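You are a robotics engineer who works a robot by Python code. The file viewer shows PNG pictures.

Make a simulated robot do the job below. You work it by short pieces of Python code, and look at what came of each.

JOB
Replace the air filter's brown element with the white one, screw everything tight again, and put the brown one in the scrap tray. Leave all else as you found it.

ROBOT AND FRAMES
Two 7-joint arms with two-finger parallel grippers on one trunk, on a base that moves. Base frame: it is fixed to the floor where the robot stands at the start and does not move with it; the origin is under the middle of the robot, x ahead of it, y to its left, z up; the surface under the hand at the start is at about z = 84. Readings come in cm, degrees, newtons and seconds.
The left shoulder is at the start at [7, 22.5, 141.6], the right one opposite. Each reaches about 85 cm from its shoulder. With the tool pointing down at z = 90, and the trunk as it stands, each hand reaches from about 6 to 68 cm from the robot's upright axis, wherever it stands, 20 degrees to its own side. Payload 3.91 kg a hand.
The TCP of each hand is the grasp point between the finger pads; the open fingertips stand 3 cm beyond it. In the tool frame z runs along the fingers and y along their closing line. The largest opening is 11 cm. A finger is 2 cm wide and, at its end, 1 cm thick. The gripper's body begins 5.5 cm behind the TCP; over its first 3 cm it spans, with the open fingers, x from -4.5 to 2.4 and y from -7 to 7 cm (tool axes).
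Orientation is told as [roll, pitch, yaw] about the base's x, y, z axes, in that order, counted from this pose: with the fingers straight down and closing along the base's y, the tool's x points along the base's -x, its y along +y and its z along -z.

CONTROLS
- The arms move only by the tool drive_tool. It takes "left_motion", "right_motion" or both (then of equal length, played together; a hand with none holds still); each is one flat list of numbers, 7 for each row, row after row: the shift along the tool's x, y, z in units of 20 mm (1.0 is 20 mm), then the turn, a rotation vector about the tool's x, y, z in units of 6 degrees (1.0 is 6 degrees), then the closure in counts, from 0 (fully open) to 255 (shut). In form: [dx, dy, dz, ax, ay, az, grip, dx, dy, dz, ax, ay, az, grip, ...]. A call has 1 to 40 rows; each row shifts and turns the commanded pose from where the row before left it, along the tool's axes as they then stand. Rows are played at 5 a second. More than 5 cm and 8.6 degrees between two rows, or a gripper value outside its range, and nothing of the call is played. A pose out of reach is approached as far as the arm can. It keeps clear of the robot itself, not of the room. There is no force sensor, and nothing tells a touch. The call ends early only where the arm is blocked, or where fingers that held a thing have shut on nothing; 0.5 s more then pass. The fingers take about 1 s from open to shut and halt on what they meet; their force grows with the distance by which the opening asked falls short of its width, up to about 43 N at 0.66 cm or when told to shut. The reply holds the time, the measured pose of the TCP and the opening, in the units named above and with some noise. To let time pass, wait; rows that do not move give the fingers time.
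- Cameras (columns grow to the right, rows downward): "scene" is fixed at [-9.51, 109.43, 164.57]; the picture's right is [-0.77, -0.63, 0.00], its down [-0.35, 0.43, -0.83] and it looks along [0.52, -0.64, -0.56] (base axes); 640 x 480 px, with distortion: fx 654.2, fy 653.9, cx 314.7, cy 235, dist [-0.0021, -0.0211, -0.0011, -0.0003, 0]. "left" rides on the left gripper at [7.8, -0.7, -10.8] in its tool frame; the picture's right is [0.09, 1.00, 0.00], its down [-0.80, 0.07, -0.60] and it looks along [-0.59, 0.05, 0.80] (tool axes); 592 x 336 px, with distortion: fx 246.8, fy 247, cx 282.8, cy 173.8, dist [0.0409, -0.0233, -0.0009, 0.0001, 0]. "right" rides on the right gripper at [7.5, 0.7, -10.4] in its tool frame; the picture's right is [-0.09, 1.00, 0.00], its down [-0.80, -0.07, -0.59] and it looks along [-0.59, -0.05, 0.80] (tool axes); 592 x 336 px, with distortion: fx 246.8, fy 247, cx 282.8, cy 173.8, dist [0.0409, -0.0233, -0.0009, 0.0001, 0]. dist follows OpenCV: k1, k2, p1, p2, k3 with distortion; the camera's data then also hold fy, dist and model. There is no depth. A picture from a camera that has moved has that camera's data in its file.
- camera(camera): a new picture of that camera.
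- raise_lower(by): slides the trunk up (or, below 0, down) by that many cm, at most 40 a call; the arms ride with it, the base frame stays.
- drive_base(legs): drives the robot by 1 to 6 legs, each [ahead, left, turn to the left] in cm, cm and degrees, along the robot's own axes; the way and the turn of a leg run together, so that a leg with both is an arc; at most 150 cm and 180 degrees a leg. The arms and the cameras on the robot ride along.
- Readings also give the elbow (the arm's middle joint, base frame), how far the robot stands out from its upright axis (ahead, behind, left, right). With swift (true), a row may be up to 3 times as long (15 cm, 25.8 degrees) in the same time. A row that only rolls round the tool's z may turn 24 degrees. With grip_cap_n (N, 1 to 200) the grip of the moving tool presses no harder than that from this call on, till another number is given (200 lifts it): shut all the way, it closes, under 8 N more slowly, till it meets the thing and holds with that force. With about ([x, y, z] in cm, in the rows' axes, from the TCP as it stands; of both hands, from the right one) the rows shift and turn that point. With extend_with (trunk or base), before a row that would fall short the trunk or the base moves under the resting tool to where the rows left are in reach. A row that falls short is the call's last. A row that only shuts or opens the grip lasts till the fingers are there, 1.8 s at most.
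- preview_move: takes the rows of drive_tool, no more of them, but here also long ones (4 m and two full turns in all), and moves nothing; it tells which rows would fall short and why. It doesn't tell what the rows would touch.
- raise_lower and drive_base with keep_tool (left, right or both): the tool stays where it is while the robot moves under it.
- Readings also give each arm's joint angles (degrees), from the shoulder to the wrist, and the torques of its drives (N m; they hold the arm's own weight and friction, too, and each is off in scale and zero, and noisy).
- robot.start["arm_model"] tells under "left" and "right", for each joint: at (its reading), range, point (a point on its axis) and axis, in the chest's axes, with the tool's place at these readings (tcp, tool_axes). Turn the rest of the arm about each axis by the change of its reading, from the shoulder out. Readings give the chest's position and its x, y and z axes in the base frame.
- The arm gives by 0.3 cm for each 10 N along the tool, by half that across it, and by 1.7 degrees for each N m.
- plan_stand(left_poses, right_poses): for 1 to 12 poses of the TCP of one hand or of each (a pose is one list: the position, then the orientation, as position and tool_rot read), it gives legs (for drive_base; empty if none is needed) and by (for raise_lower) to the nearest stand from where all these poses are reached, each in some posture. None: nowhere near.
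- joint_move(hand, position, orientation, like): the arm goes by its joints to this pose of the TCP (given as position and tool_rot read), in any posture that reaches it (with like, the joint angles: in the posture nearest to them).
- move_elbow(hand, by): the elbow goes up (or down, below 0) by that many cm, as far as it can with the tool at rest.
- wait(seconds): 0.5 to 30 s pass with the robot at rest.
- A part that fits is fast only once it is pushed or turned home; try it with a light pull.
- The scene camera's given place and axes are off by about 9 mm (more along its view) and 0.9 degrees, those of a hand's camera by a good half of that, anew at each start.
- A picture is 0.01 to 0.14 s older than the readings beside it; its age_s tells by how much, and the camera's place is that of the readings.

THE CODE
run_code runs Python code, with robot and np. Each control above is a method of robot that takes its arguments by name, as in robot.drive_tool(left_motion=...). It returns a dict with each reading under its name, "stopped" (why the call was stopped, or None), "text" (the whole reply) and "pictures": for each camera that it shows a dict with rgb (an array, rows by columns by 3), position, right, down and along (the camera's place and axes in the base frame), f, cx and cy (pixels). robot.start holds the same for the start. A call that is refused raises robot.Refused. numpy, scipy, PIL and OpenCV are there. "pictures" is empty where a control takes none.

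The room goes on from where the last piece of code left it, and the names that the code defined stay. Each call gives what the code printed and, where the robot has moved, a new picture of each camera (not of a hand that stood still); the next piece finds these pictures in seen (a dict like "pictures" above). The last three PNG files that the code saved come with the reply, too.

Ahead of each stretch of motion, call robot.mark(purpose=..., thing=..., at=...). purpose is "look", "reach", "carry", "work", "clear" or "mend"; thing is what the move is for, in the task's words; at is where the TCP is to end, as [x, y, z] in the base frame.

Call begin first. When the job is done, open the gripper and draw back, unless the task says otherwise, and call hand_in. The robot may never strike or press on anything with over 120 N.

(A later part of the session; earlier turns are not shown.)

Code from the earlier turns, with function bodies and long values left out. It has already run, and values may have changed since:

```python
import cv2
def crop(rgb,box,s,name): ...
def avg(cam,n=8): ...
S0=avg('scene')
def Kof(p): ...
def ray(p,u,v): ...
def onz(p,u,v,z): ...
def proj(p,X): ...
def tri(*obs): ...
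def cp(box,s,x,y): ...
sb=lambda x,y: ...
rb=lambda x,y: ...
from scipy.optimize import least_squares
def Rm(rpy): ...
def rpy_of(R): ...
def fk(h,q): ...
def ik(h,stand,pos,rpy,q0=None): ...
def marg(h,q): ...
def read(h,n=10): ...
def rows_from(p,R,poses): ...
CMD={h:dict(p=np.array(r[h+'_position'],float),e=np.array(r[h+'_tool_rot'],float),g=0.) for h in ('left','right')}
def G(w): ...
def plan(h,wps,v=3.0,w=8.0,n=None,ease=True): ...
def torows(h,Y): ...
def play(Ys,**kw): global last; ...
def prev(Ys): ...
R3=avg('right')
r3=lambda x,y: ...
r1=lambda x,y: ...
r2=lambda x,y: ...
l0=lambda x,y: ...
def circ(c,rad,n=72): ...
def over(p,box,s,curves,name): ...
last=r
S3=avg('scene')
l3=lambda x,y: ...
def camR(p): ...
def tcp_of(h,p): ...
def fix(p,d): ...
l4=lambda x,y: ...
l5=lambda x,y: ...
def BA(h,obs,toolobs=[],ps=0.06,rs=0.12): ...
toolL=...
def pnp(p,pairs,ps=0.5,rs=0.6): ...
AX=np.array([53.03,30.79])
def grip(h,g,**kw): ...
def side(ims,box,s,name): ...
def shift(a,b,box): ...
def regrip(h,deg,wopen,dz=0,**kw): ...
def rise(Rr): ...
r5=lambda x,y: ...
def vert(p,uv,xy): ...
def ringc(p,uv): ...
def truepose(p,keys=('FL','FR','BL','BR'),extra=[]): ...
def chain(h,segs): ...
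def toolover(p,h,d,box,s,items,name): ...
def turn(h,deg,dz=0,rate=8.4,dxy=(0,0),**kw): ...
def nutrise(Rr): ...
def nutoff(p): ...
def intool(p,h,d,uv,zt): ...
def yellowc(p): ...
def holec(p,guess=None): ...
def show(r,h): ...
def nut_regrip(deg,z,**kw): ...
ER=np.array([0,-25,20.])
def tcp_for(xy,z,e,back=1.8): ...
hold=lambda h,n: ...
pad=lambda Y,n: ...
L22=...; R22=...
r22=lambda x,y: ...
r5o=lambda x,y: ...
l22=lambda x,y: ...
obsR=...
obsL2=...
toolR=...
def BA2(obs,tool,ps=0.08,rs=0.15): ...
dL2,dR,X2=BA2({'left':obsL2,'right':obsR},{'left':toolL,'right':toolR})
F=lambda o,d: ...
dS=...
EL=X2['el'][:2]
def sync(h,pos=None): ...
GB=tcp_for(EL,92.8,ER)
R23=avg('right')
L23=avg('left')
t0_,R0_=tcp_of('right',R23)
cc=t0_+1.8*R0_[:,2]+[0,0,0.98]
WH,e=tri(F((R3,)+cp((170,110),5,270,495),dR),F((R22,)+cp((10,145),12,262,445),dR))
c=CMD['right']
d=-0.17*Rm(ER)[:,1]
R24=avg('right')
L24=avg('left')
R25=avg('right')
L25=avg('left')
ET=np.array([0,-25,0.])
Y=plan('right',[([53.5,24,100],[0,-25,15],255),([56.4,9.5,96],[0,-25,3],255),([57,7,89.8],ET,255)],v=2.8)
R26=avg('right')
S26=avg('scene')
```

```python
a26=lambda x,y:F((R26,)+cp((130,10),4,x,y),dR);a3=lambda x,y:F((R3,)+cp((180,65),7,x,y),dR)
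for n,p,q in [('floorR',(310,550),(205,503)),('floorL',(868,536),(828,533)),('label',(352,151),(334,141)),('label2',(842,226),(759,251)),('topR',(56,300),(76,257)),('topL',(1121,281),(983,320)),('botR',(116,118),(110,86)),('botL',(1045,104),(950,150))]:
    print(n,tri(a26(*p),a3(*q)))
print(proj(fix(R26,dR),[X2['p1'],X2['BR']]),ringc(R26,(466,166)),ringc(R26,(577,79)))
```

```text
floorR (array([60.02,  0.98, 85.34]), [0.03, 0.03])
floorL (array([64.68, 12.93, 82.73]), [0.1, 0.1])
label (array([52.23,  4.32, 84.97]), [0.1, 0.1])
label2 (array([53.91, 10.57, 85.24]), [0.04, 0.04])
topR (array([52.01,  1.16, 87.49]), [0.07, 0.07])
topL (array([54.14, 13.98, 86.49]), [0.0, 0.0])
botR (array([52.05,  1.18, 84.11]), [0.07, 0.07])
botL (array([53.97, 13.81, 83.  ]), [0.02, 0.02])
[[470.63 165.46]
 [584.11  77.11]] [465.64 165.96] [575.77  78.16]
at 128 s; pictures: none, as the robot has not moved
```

```python
b26=lambda x,y:(R26,)+cp((130,10),4,x,y);b3=lambda x,y:(R3,)+cp((180,65),7,x,y)
obsR2=list(obsR)
for n,p,q in [('floorR',(310,550),(205,503)),('floorL',(868,536),(828,533)),('label',(352,151),(334,141)),('label2',(842,226),(759,251)),('topR',(56,300),(76,257)),('topL',(1121,281),(983,320)),('botR',(116,118),(110,86)),('botL',(1045,104),(950,150))]:
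    obsR2+=[(n,b26(*p)),(n,b3(*q))]
obsR2+=[('p1',(R26,465.8,166.2)),('BR',(R26,576,78.4)),('BR',r3(54,174)),('nut',r3(600,450)),('nip',r3(667,573)),('p2',r3(197,419)),('white',(R3,)+cp((170,110),5,270,495)),('white',(R22,)+cp((10,145),12,262,445))]
for p,ks in [(R25,('BR','FL','BL','p1')),(R23,('BR','FL','p1')),(R26,('p2',))]:
    for k in ks:
        u0=proj(fix(p,dR),X2[k])[0] if p is not R26 else np.array([587,165.5]);u=ringc(p,u0);print(k,u0,u)
        if u is not None and np.linalg.norm(u-u0)<4: obsR2.append((k,(p,)+tuple(u)))
dL3,dR3,X3=BA2({'left':obsL2,'right':obsR2},{'left':toolL,'right':toolR})
```

```text
BR [207.87  47.58] [209.58  50.66]
FL [348.17   6.34] [349.41   9.85]
BL [308.39  77.42] [306.88  88.75]
p1 [184.59 113.84] [185.42 115.65]
BR [201.42  91.37] [202.56  95.92]
FL [359.53  52.2 ] [360.07  54.65]
p1 [177.1  153.09] [178.21 154.26]
p2 [587.  165.5] [587.38 164.28]
[ 0.11 -0.04 -0.6   0.4   0.   -0.16] [-0.13 -0.04 -1.54  0.43  0.39  0.39] 34.5
[[ 0.02  0.07  0.02 -0.05  0.05  0.02]
 [ 0.   -0.09 -0.05  0.14  0.01  0.02]
 [ 0.08  0.   -0.03  0.02  0.09 -0.08]
 [-0.02 -0.03 -0.03  0.01 -0.08 -0.03]
 [-0.03  0.01 -0.02 -0.01 -0.03  0.  ]
 [ 0.05 -0.02 -0.02  0.04  0.07  0.01]
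 [ 0.01  0.    0.03 -0.02 -0.    0.05]
 [ 0.05  0.01  0.04 -0.04  0.06  0.04]
 [-0.   -0.03  0.01 -0.07 -0.05 -0.03]
 [ 0.01  0.02 -0.02 -0.04  0.07  0.05]
 [ 0.1  -0.   -0.09  0.11  0.12  0.05]
 [-0.03  0.05  0.   -0.05 -0.04  0.09]
 [-0.06 -0.1  -0.01  0.13 -0.04 -0.09]
 [-0.04 -0.05 -0.04  0.07 -0.05 -0.03]]
{'BL': array([57.2 , 35.62, 85.25]), 'BR': array([56.25, 25.32, 85.27]), 'FL': array([49.88, 36.33, 85.25]), 'FR': array([48.93, 26.01, 85.2 ]), 'botL': array([53.14, 13.55, 83.98]), 'botR': array([52.04,  1.12, 83.98]), 'el': array([53.15, 30.85, 93.77]), 'floorL': array([62.84, 12.6 , 84.03]), 'floorR': array([61.22,  0.52, 84.38]), 'label': array([52.17,  4.32, 84.93]), 'label2': array([52.8 , 10.4 , 86.43]), 'nip': array([53.08, 30.82, 97.33]), 'nut': array([53.07, 30.84, 94.91]), 'p1': array([64.64, 22.88, 86.26]), 'p2': array([66.13, 34.61, 86.26]), 'topL': array([53.29, 13.68, 87.31]), 'topR': array([52.15,  1.  , 87.26]), 'white': array([81.64, -0.71, 86.6 ])}
at 128 s; pictures: none, as the robot has not moved
```

```python
dR=dR3
print('rig plate corner',onz(fix(R26,dR),158,192,84),onz(fix(R26,dR),187,221,84),'block',onz(fix(R26,dR),128,206,85.5))
CMD['right']['p']=np.array([56.95,7.02,89.88])
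r=play({'right':plan('right',[([57,7,87.88],ET,255)],v=0.7,ease=False)})
R27=avg('right')
robot.mark(purpose='clear',thing='brown element',at=[57,7,93])
r=grip('right',G(4.6));R28=avg('right')
side([R27,R28],(220,90,350,210),5.5,'a.png')
EW=np.array([0,-25,-5.]);GW=tcp_for([81.0,-0.6],86.0,EW);PW=GW+[-3,0.2,3.8]
Y=plan('right',[([57,7,92.2],ET,G(4.6)),([61,6,94.2],ET,G(5)),(PW,EW,G(5.5))],v=2.5);prev({'right':np.vstack([Y,np.r_[GW+[1,0,0],EW,100]])});print(Y[:,:3])
```

```text
rig plate corner [69.76 -8.45 84.  ] [80.27 -9.48 84.  ] block [ 69.77 -11.62  85.5 ]
right t 128.7 [56.93, 7.01, 87.9] [-0.2, -24.8, 0.0] w 2.39 None q7 45.2 tau [8.05, 1.76, 3.05, 9.45, 0.31, 0.4, 0.22]
right t 129.7 [56.9, 7.05, 87.88] [-0.2, -25.0, 0.0] w 4.61 None q7 45.3 tau [7.95, 1.84, 3.09, 9.66, 0.26, 0.26, 0.17]
every row is in reach
[[57.    7.   89.11]
 [57.    7.   91.56]
 [58.21  6.72 93.41]
 [60.46  6.15 94.16]
 [62.81  5.45 94.2 ]
 [65.14  4.69 94.15]
 [67.45  3.88 94.02]
 [69.72  3.01 93.75]
 [71.95  2.09 93.32]
 [74.13  1.14 92.71]
 [76.22  0.16 91.9 ]
 [77.24 -0.33 91.43]]
at 130 s; pictures: scene, right, a.png
```

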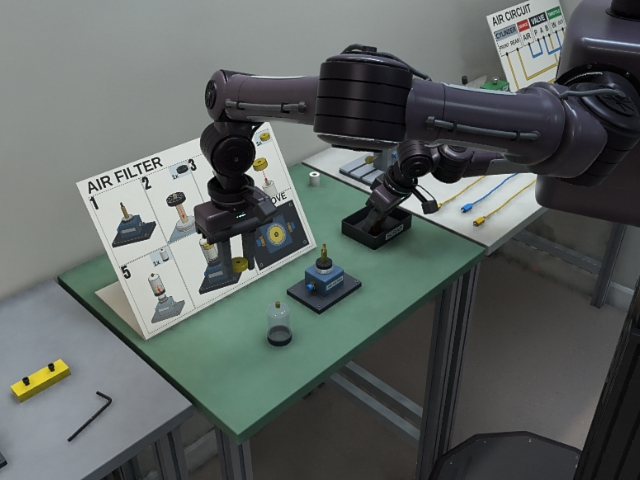

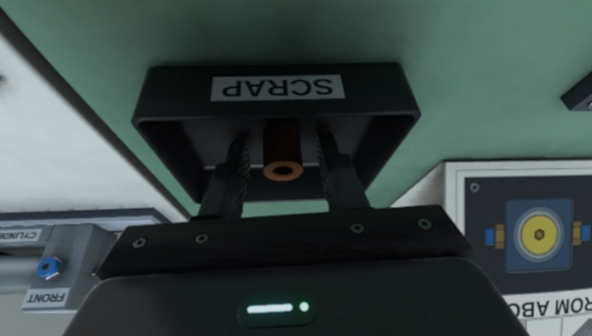

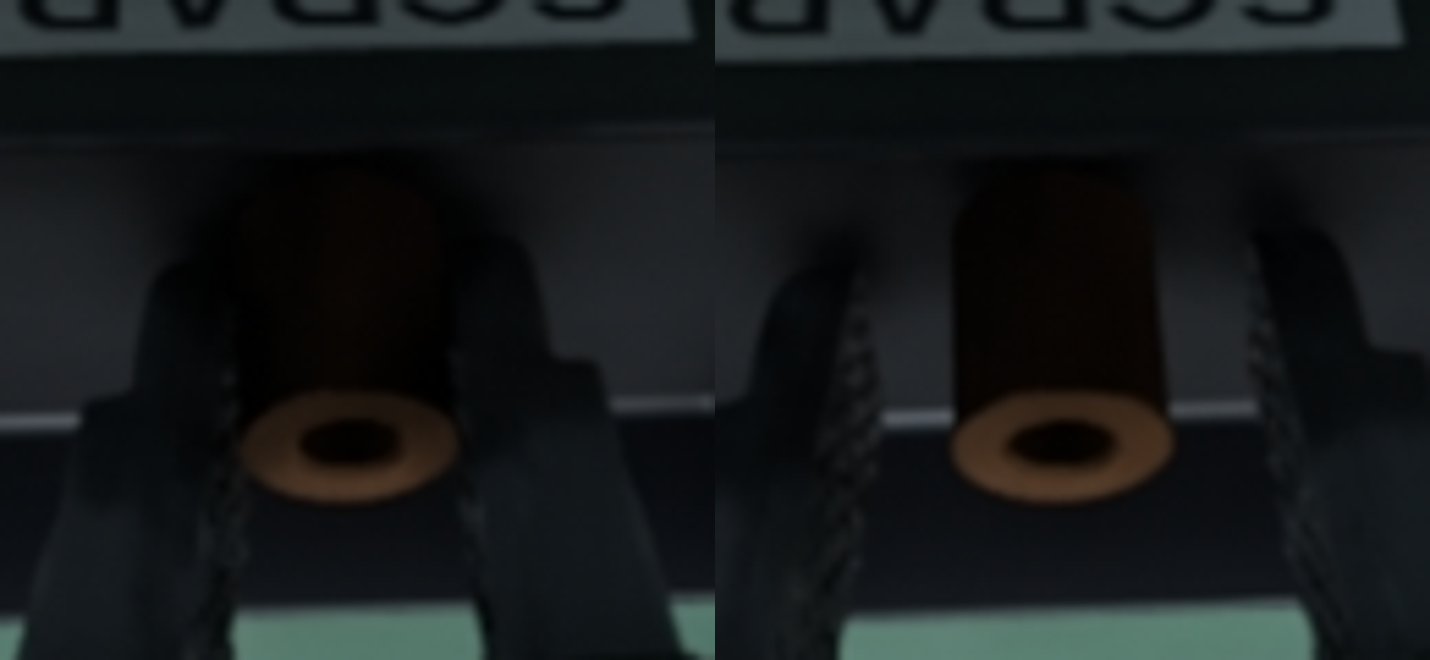

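```python
robot.mark(purpose='reach',thing='white element',at=[float(x) for x in GW])
r=play({'right':Y});R29=avg('right');S29=avg('scene')
print(r['right_joint angles'],r['chest position'],r['left_position'])
over(fix(R29,dR),(240,90,330,180),11,[circ([81,-0.6,87],1.2),circ([81,-0.6,84],1.2)],'a.png');crop(S29['rgb'],(280,110,430,260),6,'b.png')
```

```text
right t 132.5 [77.33, -0.21, 91.55] [-0.1, -24.7, -4.8] w 5.39 None q7 26.2 tau [16.02, 2.71, 1.61, 10.08, 0.07, 0.47, 0.14]
[24.9, 7.8, -7.5, 76.8, -2.5, -77.8, 26.2] [8.73, 9.83, 130.52] [53.58, 52.04, 103.88]
at 132 s; pictures: scene, right, a.png, b.png
```

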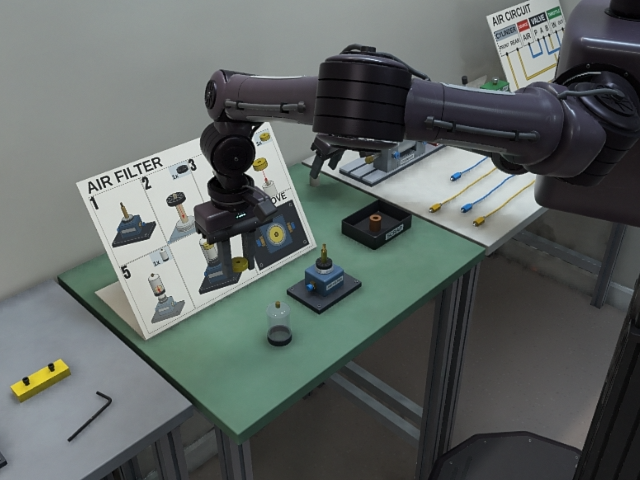

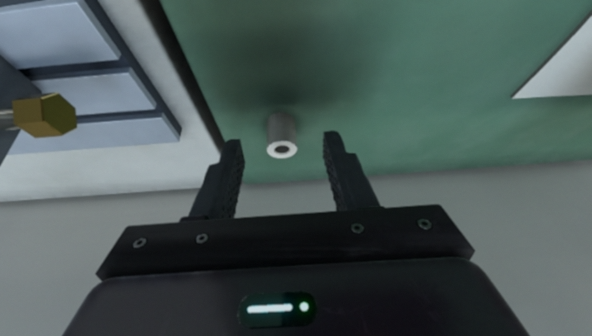

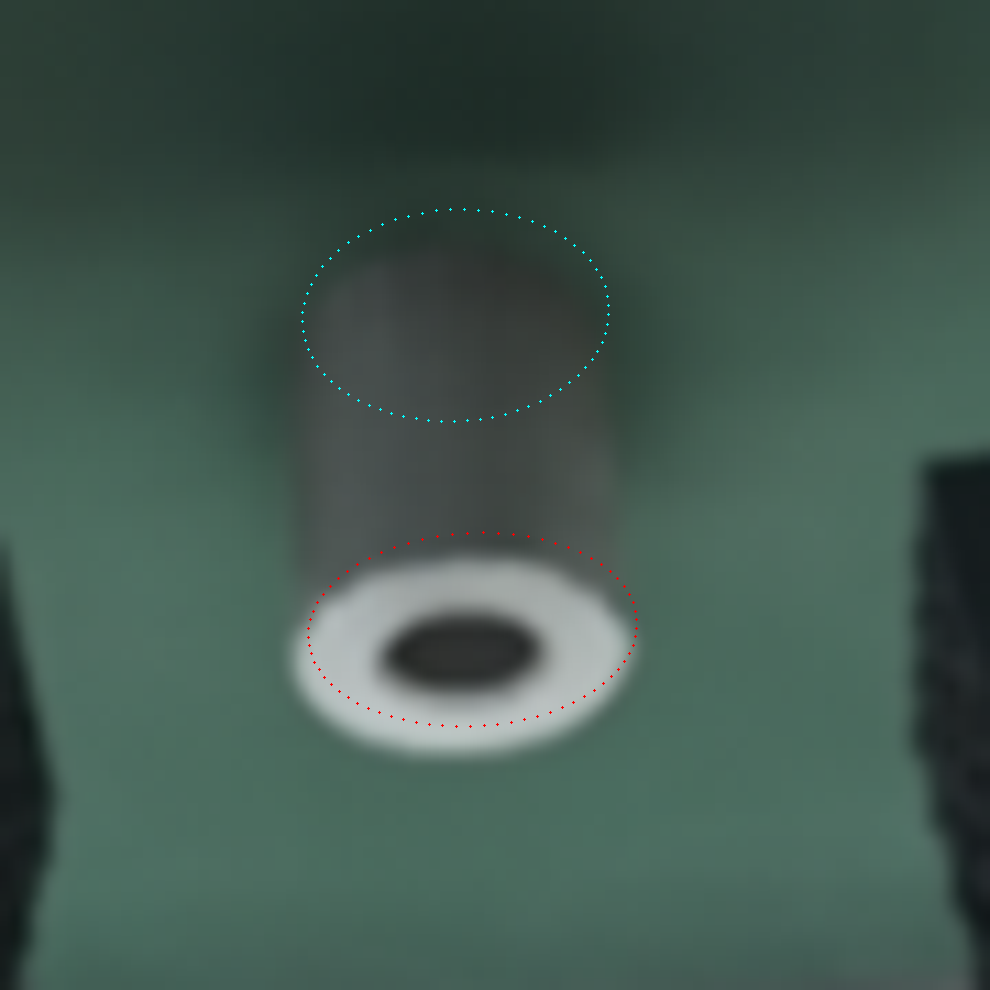

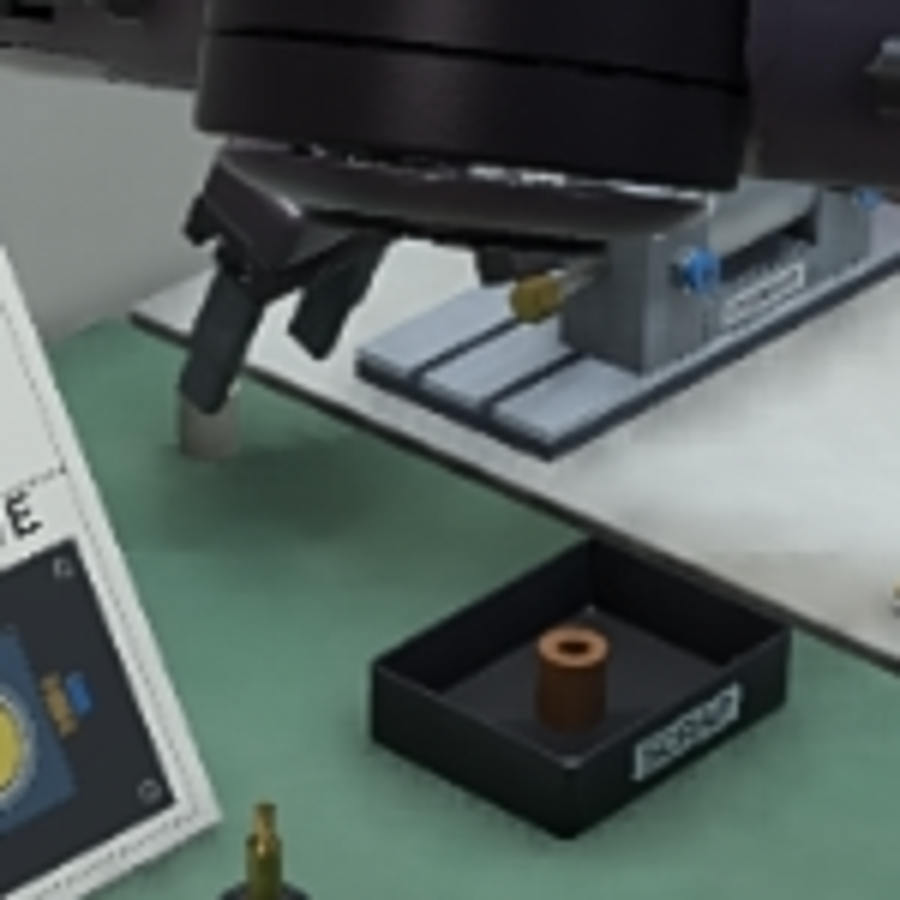

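```python
w29=F((R29,)+cp((240,90),11,463,654),dR)
WH,e=tri(w29,F((R3,)+cp((170,110),5,270,495),dR),F((R22,)+cp((10,145),12,262,445),dR));print(WH,e)
WH=onz(*w29,86.95);print(WH)
sync('right');GW=tcp_for(WH[:2],85.98,EW)
r=play({'right':plan('right',[(GW,EW,G(4.2))],v=1.4)})
R30=avg('right');side([R25,R30],(235,100,330,200),7.5,'a.png')
def darkc(p,guess,rx=12,ry=7):
    x0,y0=int(guess[0])-rx,int(guess[1])-ry;s=8
    g=cv2.resize(p['rgb'][y0:y0+2*ry+1,x0:x0+2*rx+1,0].astype(np.float32),None,fx=s,fy=s,interpolation=cv2.INTER_CUBIC)
    th=(np.percentile(g,5)+np.percentile(g,70))/2;n,lab,st,ce=cv2.connectedComponentsWithStats((g<th).astype(np.uint8));i=1+np.argmax(st[1:,4])
    return np.array([x0,y0])+(ce[i]+0.5)/s-0.5,st[i,2:4]/s
print(darkc(R25,(283,170)),darkc(R28,(283,170)),darkc(R30,(283,170)))
```

```text
[81.86 -0.76 86.48] [0.07, 0.09, 0.05]
[81.29 -0.72 86.95]
right t 134.1 [80.41, -0.71, 87.53] [-0.1, -25.4, -5.0] w 4.42 None q7 29.2 tau [18.03, 2.99, 1.7, 10.31, 0.26, 0.4, 0.2]
(array([282.94, 169.81]), array([17.75,  8.25])) (array([282.77, 170.08]), array([19.  ,  8.38])) (array([284.2 , 169.67]), array([18.25,  8.38]))
at 134 s; pictures: scene, right, a.png
```

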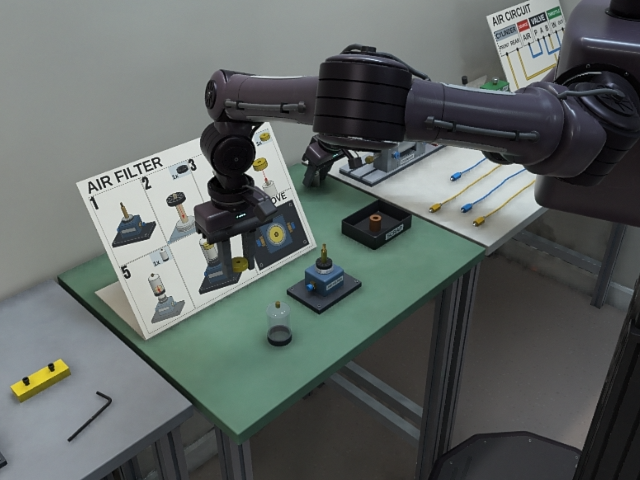

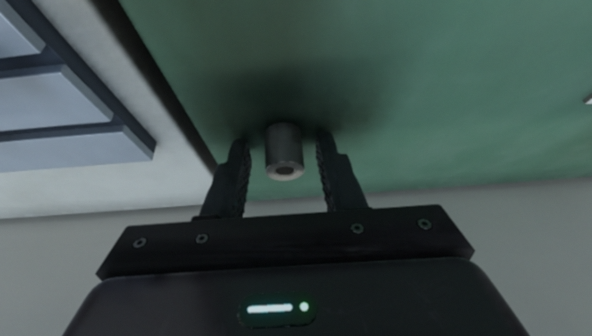

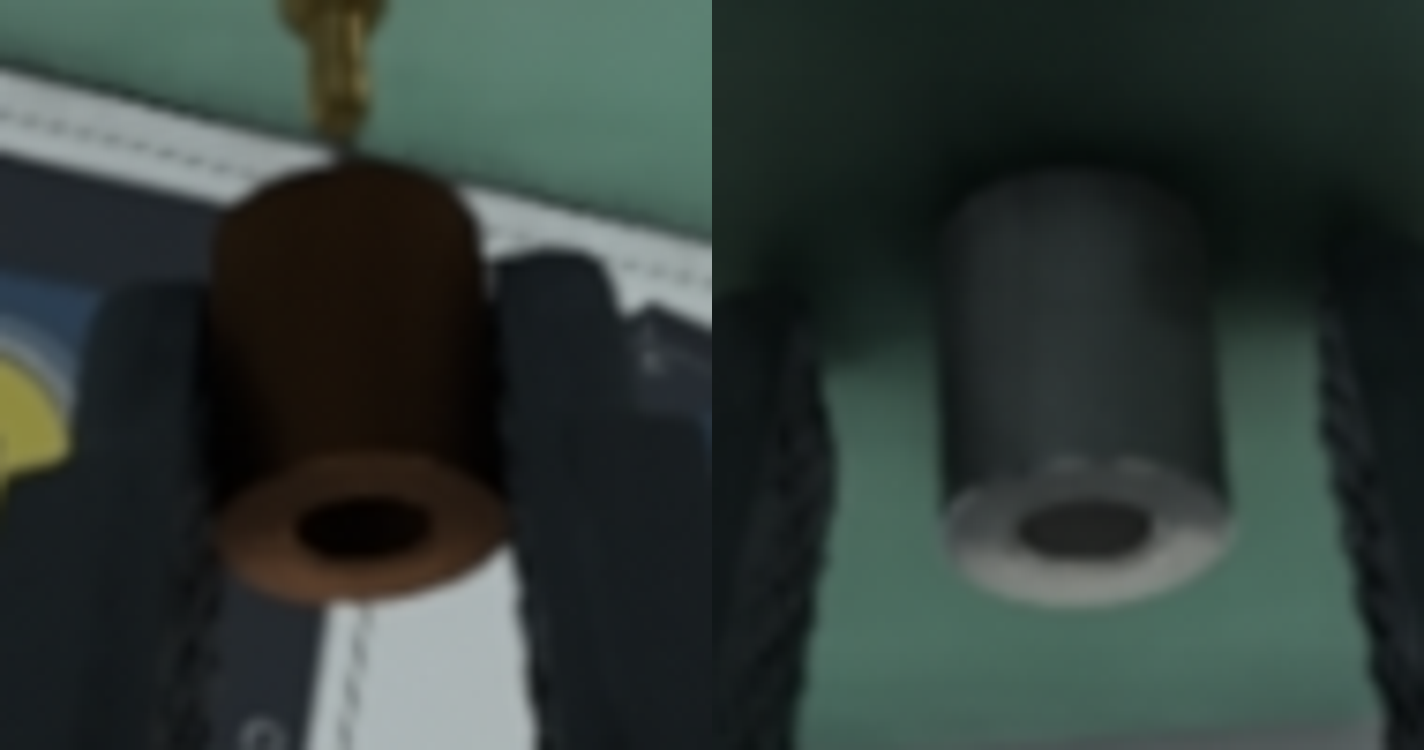

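```python
r=grip('right',255);R31=avg('right')
HOV=np.array([52.5,30.63,99.8])
robot.mark(purpose='carry',thing='white element',at=[float(x) for x in GB])
CMD['right']['p']=np.array([80.45,-0.69,87.56])
Y=plan('right',[(GW+[-0.2,0,3],EW,255),([74,2,96],[0,-25,0],255),([58,16,101],[0,-25,12],255),([52.7,28.5,101],[0,-25,19.5],255),(HOV,ER,255)],v=2.8);prev({'right':Y});r=play({'right':Y})
R32=avg('right',12);L32=avg('left',12);S32=avg('scene',12)
side([R25,R32],(235,40,330,200),7,'a.png');side([L25,L32],(0,70,130,190),5.5,'b.png');crop(S32['rgb'],(300,210,350,285),14,'c.png')
print(darkc(R31,(283,170)),darkc(R32,(283,170)))
```

```text
right t 136.4 [80.44, -0.75, 87.52] [-0.2, -25.3, -5.2] w 2.38 None q7 29.1 tau [16.31, 2.78, 1.88, 9.51, 0.12, 0.18, 0.15]
every row is in reach
right t 141.3 [52.57, 30.5, 99.72] [0.0, -25.3, 19.6] w 2.38 None q7 49.6 tau [12.31, -7.35, 2.88, 9.0, 0.09, 0.27, 0.15]
(array([284.64, 168.87]), array([21.62, 11.75])) (array([283.19, 170.65]), array([17.12,  8.  ]))
at 141 s; pictures: scene, right, a.png, b.png, c.png
```

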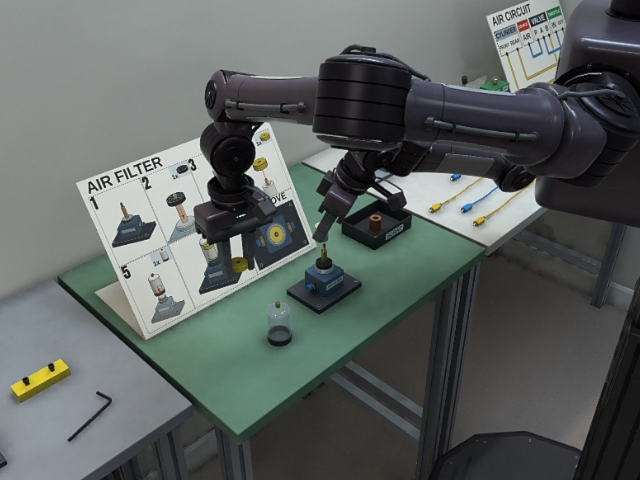

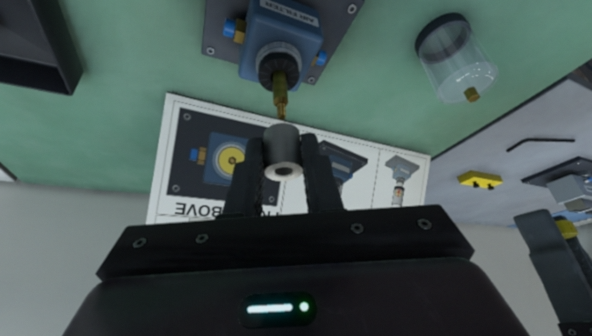

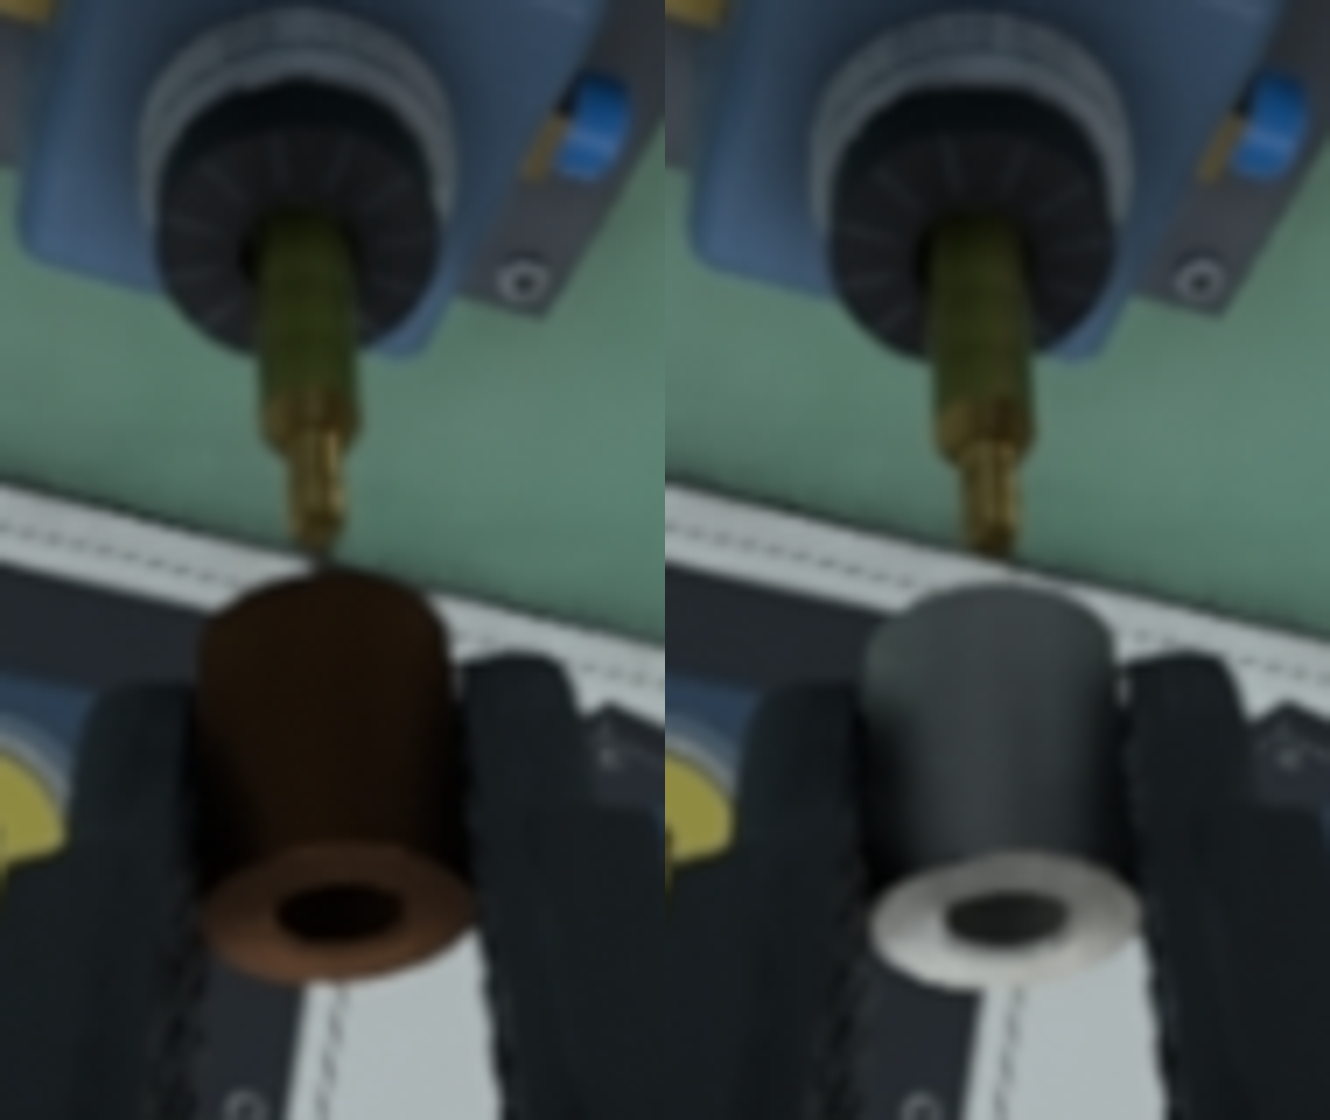

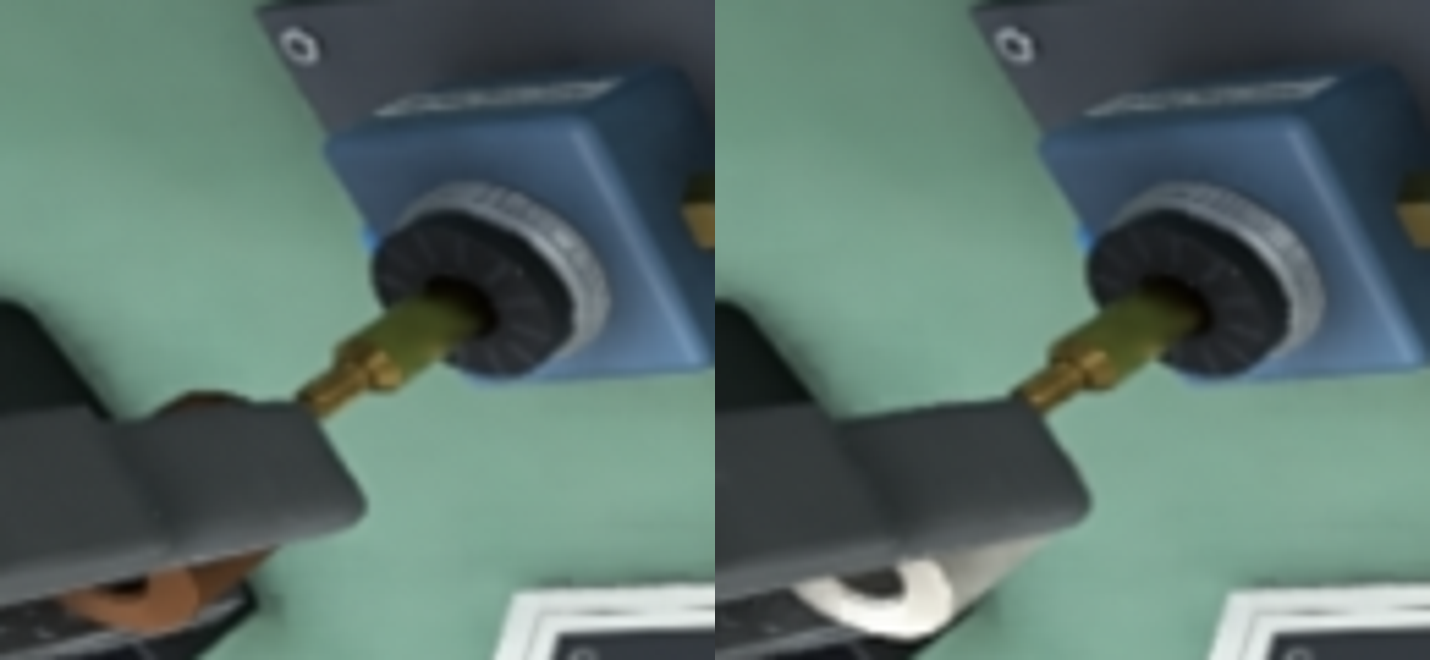

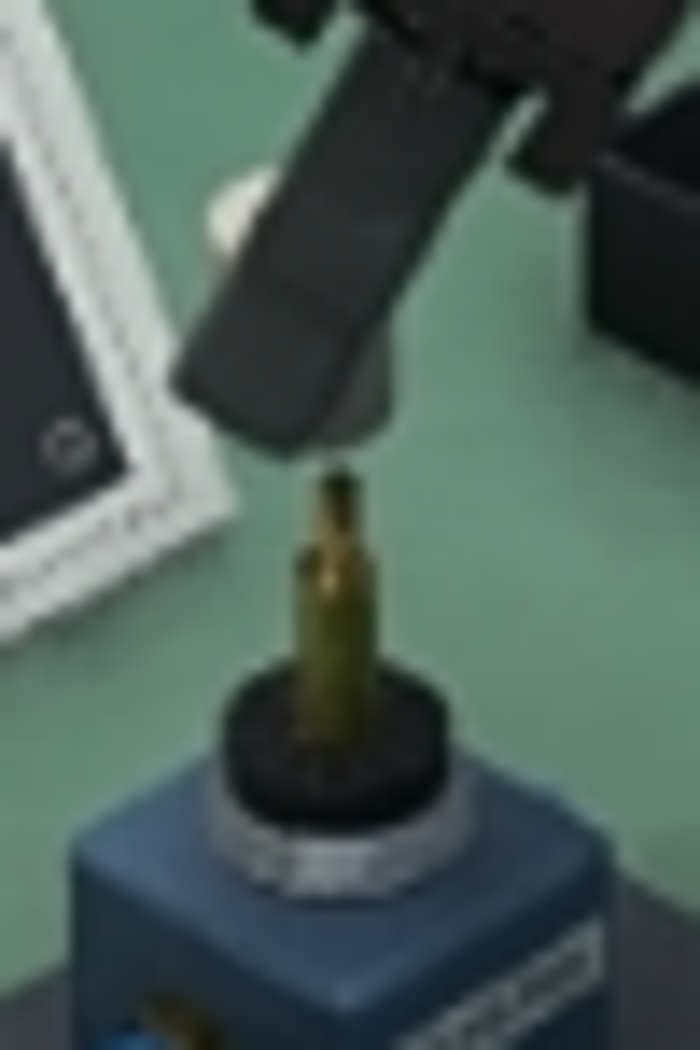

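```python
AXT=X3['nut'][:2]
r32=lambda x,y:cp((235,40),7,x-665,y);l32=lambda x,y:cp((0,70),5.5,x-715,y)
def lock(p,d,keys,extra=[],ps=0.25,rs=0.25):
    pf=fix(p,d);prs=[]
    for k in keys:
        u0=proj(pf,X3[k])[0];u=ringc(p,u0)
        if u is not None and np.linalg.norm(u-u0)<4: prs.append((X3[k],u))
    print(len(prs),end=' ');return fix(pf,pnp(pf,prs+extra,ps,rs))
R32f=lock(R32,dR,('BR','FL','p1'),[(X3['BL'],r32(1199,281)),(X3['nut'],r32(991,543))])
L32f=lock(L32,dL3,('FR','FL','BL','p1','p2'))
dS=pnp(S0,[(X3['FL'],sb(293,876)[1:]),(X3['FR'],sb(520,727)[1:]),(X3['BL'],sb(133,773)[1:]),(X3['nut'],sb(325,506)[1:]),(X3['nip'],sb(323,440)[1:]),(X3['p1'],cp((230,200),6,449,248))],0.8,0.9)
S32f=fix(S32,dS)
WT,e=tri((R32f,283.19,170.65),(L32f,)+l32(866,576));print(WT,e,WT[:2]-AXT)
cs=[circ(WT,1.2),circ(WT,0.58),circ(WT-[0,0,3],1.2),circ(X3['nut'],0.25),circ([*AXT,93.6],0.5)]
over(R32f,(250,80,320,190),9,cs,'a.png');over(L32f,(0,110,100,200),10,cs,'b.png');over(S32f,(300,210,350,285),14,cs,'c.png')
```

```text
3 pnp [ 0.14 -0.12  0.07  0.04 -0.11 -0.03] 1.7
2 pnp [-0.34 -0.16  0.29  0.04  0.06  0.23] 4.8
pnp [ 0.42 -0.33  0.54 -0.06 -0.38  0.54] 2.5
[53.68 31.01 98.68] [0.11, 0.11] [0.62 0.17]
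at 141 s; pictures: a.png, b.png, c.png
```

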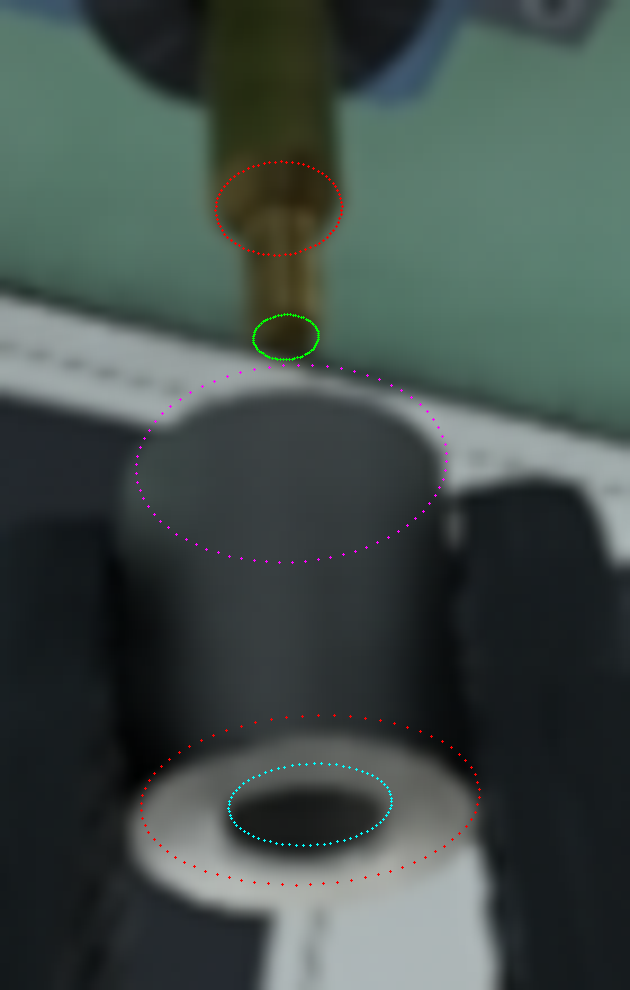

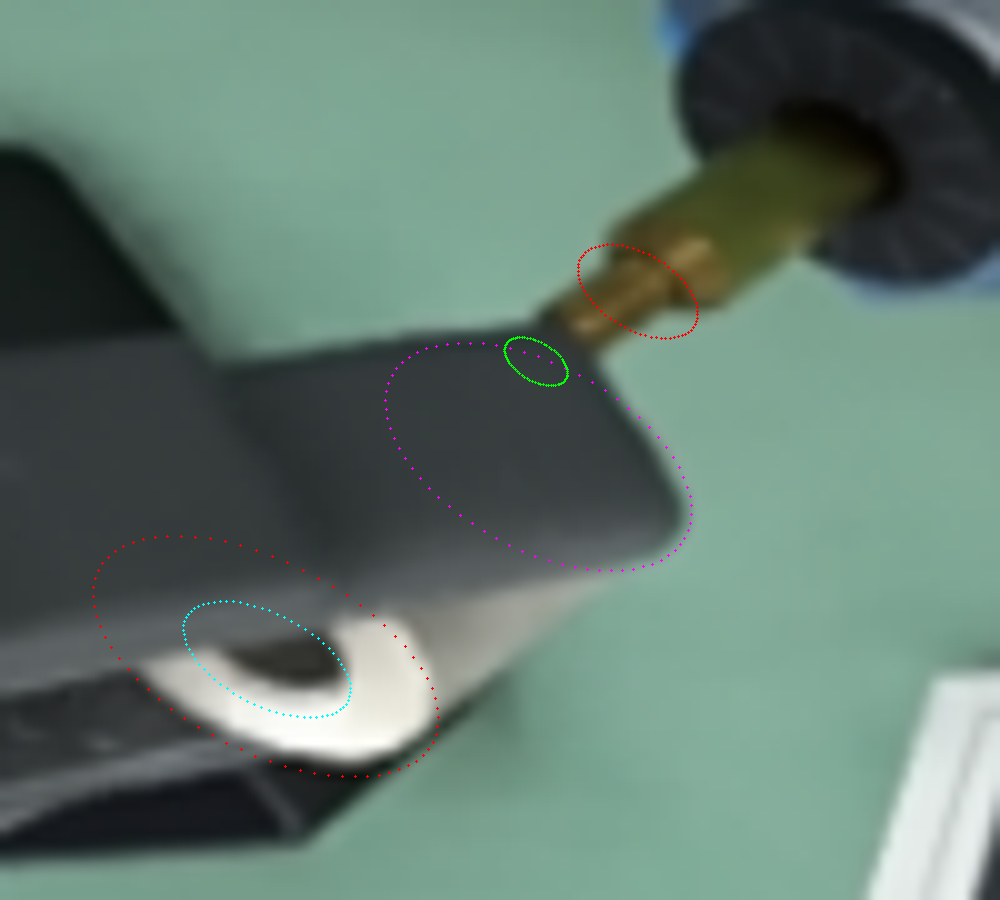

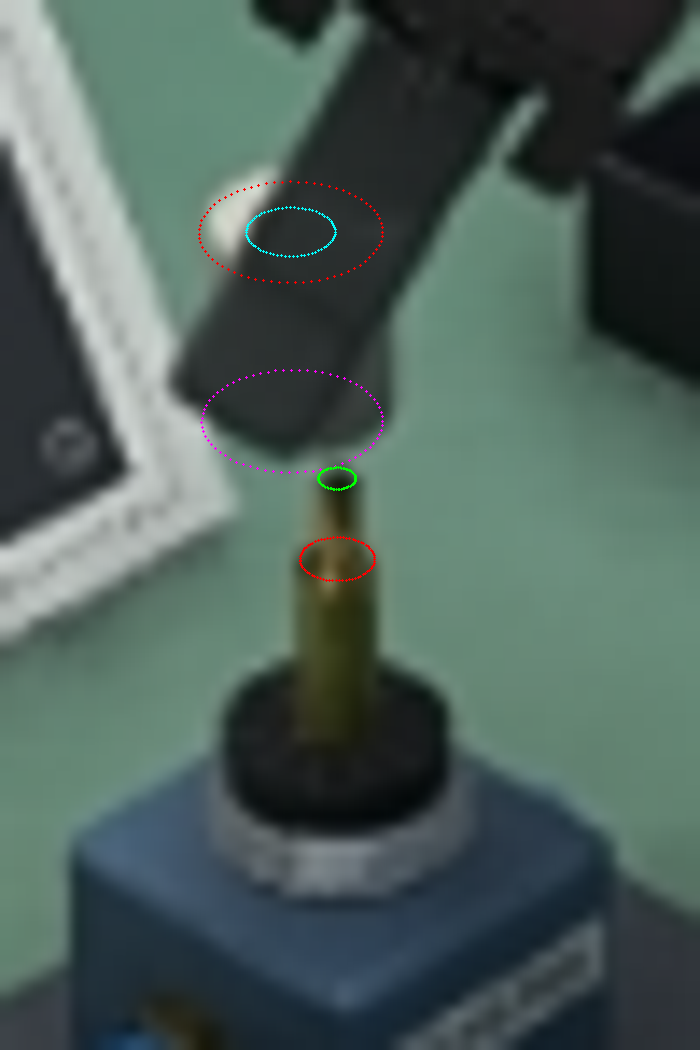

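```python
prs=[]
for k,uv in [('FR',(272,192)),('FL',(704,154)),('BL',(824,448)),('p1',(528,750)),('p2',(917,736))]:
    u=np.array(l22(*uv)[1:]);x,y=int(round(u[0])),int(round(u[1]));s,q=shift(L22,L32,(x-6,y-6,x+7,y+7));print(k,s,q);prs.append((X3[k],u+s))
lc=lambda x,y:cp((0,110),10,x,y)
pf=fix(L32,dL3);L32f=fix(pf,pnp(pf,prs+[(X3['nut'],np.array(l22(280,517)[1:])+shift(L22,L32,(85,85,140,135))[0])],0.2,0.2))
outer=[lc(145,668),lc(200,718),lc(270,750),lc(350,762),lc(410,748),lc(434,700),lc(420,650)];inner=[lc(222,652),lc(260,680),lc(310,690),lc(341,668)]
def f(x):
    res=list((proj(R32f,x)[0]-[283.19,170.65])/15)
    res+=[np.linalg.norm(onz(L32f,*u,x[2])[:2]-x[:2])-1.2 for u in outer]+[np.linalg.norm(onz(L32f,*u,x[2])[:2]-x[:2])-0.56 for u in inner]
    return np.array(res)*np.r_[3,3,np.ones(11)]
s=least_squares(f,WT);WT=s.x;print(WT,WT[:2]-AXT,s.fun)
cs=[circ(WT,1.2),circ(WT,0.58),circ(WT-[0,0,3],1.2),circ(X3['nut'],0.25),circ([*AXT,93.6],0.5),circ([*AXT,90.8],0.5)]
over(R32f,(250,60,320,190),8,cs,'a.png');over(L32f,(0,110,100,200),10,cs,'b.png');over(S32f,(300,210,350,285),14,cs,'c.png')
```

```text
FR [ 0.12 -0.12] 0.99
FL [ 0.25 -0.25] 0.99
BL [0.38 0.  ] 0.96
p1 [0.12 0.  ] 1.0
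p2 [0.25 0.  ] 0.99
pnp [-0.07  0.08 -0.19  0.11  0.03  0.03] 3.0
[53.65 30.92 98.87] [0.58 0.08] [-0.06  0.13  0.04  0.14  0.14  0.09  0.06  0.01  0.01 -0.09 -0.04 -0.03 -0.02]
at 141 s; pictures: a.png, b.png, c.png
```

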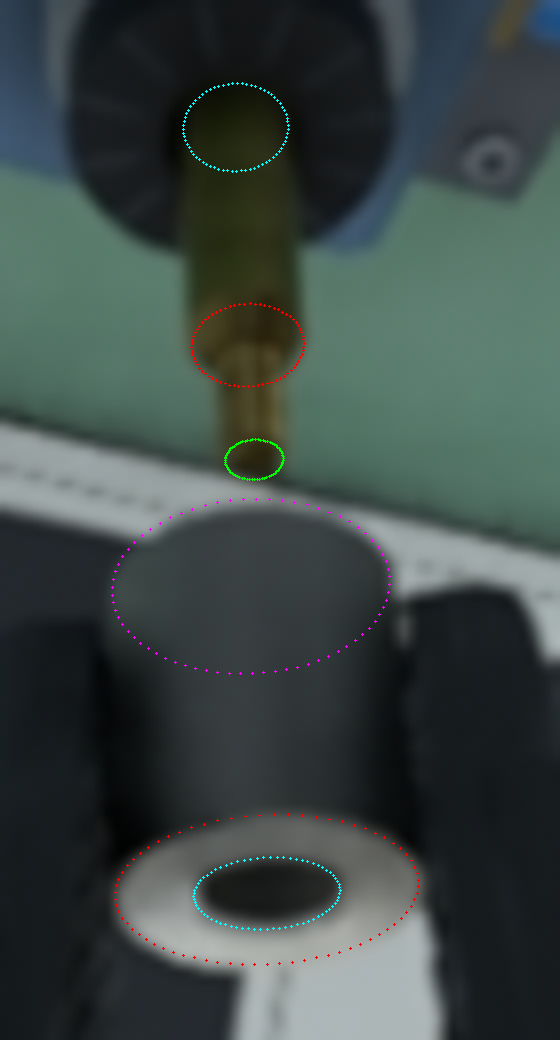

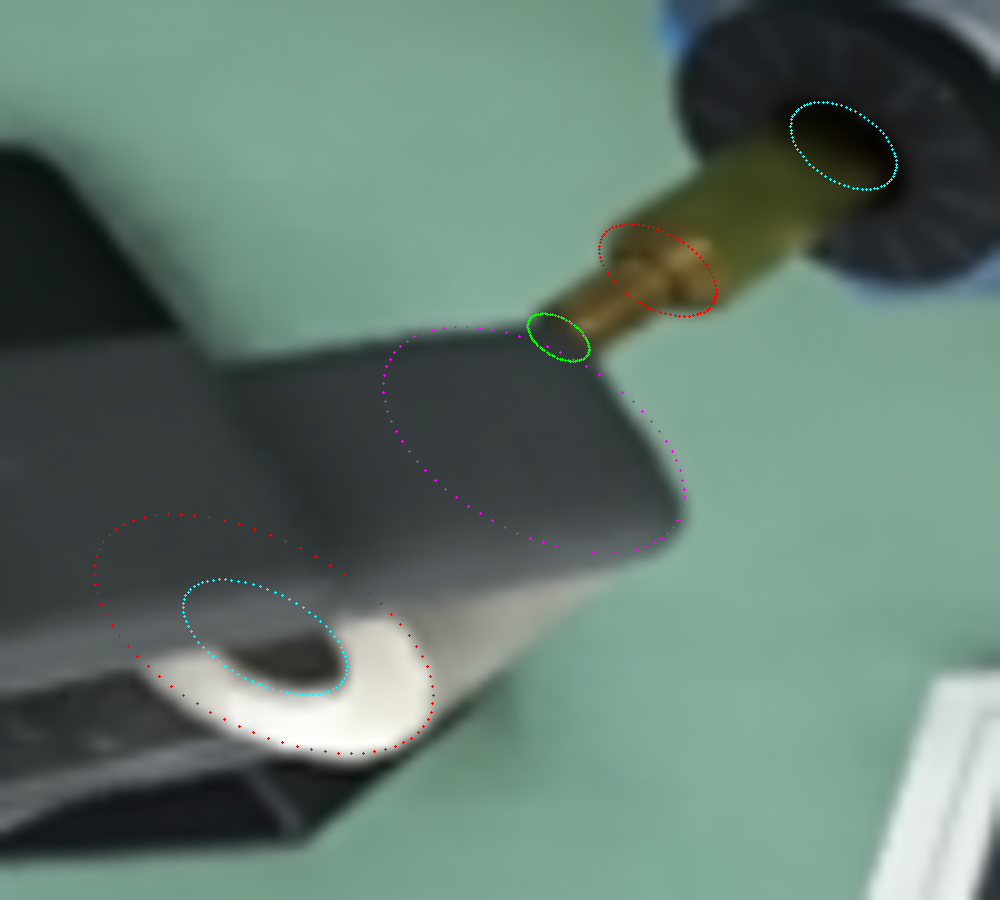

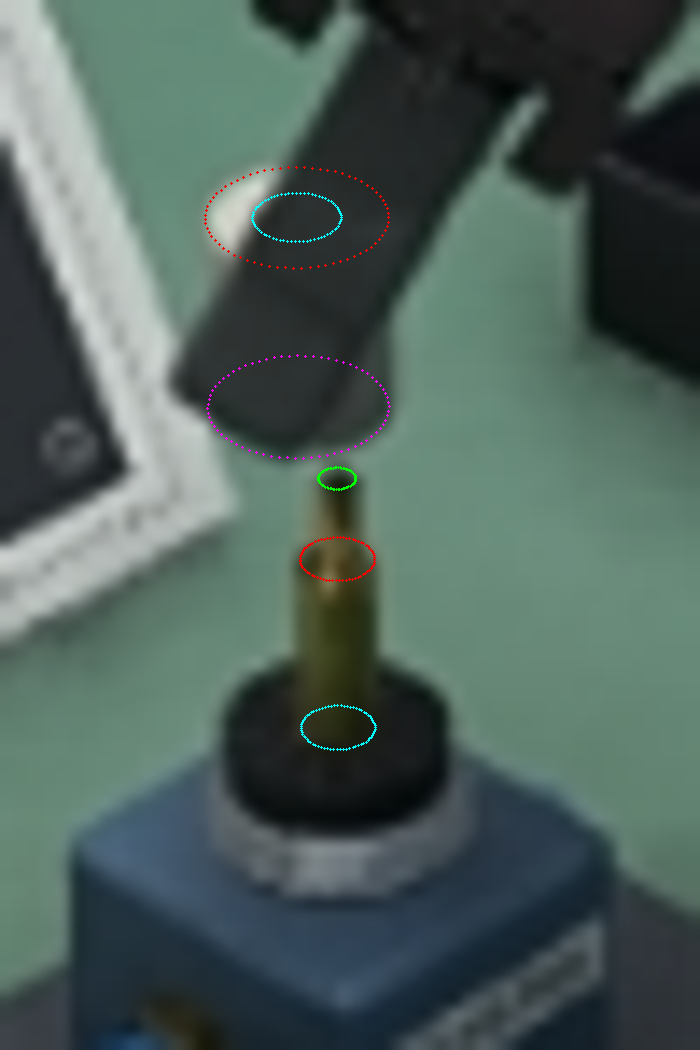

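```python
p0=CMD['right']['p'].copy();p1=p0+[-0.56,-0.10,0]
Y=np.array([np.r_[p1+[0,0,-0.1],ER,255],np.r_[p1+[0,0,-0.45],ER,255],np.r_[p1+[0,0,-0.9],ER,255],np.r_[p1+[0,0,-1.35],ER,255],np.r_[p1+[0,0,-1.75],ER,255]])
r=play({'right':Y})
R33=avg('right',12);L33=avg('left',12);S33=avg('scene',12)
def track(pa,paf,pb,d,keys):
    pf=fix(pb,d);prs=[]
    for k in keys:
        u=proj(paf,X3[k])[0];x,y=int(round(u[0])),int(round(u[1]))
        if y<19: continue
        s,q=shift(pa,pb,(x-6,y-6,x+7,y+7));print(k,s,q)
        if q>0.85: prs.append((X3[k],u+s))
    return prs
R33f=lock(R33,dR,('BR','FL','p1'));
sl=shift(L32,L33,(85,85,140,135))[0];print(sl)
def rel(pa,pb,X): return pb['position']+camR(pb)@camR(pa).T@(X-pa['position'])
W2=rel(R32f,R33f,WT);print(W2,W2[:2]-AXT,darkc(R33,(283,170)))
Wn=np.r_[AXT,W2[2]];cs=[circ(Wn,1.2),circ(Wn,0.58),circ(Wn-[0,0,2.95],1.2),circ([*AXT,93.6],0.5),circ([*AXT,90.8],0.5)]
over(R33f,(250,60,320,190),8,cs,'a.png');over(fix(L32f,np.zeros(6))|{'rgb':L33['rgb']},(0,100,100,190),10,cs,'b.png');over(fix(S33,dS),(300,210,350,285),14,cs,'c.png')
```

```text
right t 142.6 [51.88, 30.33, 98.03] [0.0, -25.3, 19.6] w 2.38 None q7 50.9 tau [11.77, -6.62, 3.22, 9.07, 0.22, 0.34, 0.14]
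3 pnp [ 0.01 -0.1   0.02 -0.06 -0.18  0.14] 1.9
[0.12 0.  ]
[52.95 30.79 97.11] [-0.12 -0.05] (array([283.19, 170.65]), array([17.12,  8.  ]))
at 143 s; pictures: scene, right, a.png, b.png, c.png
```

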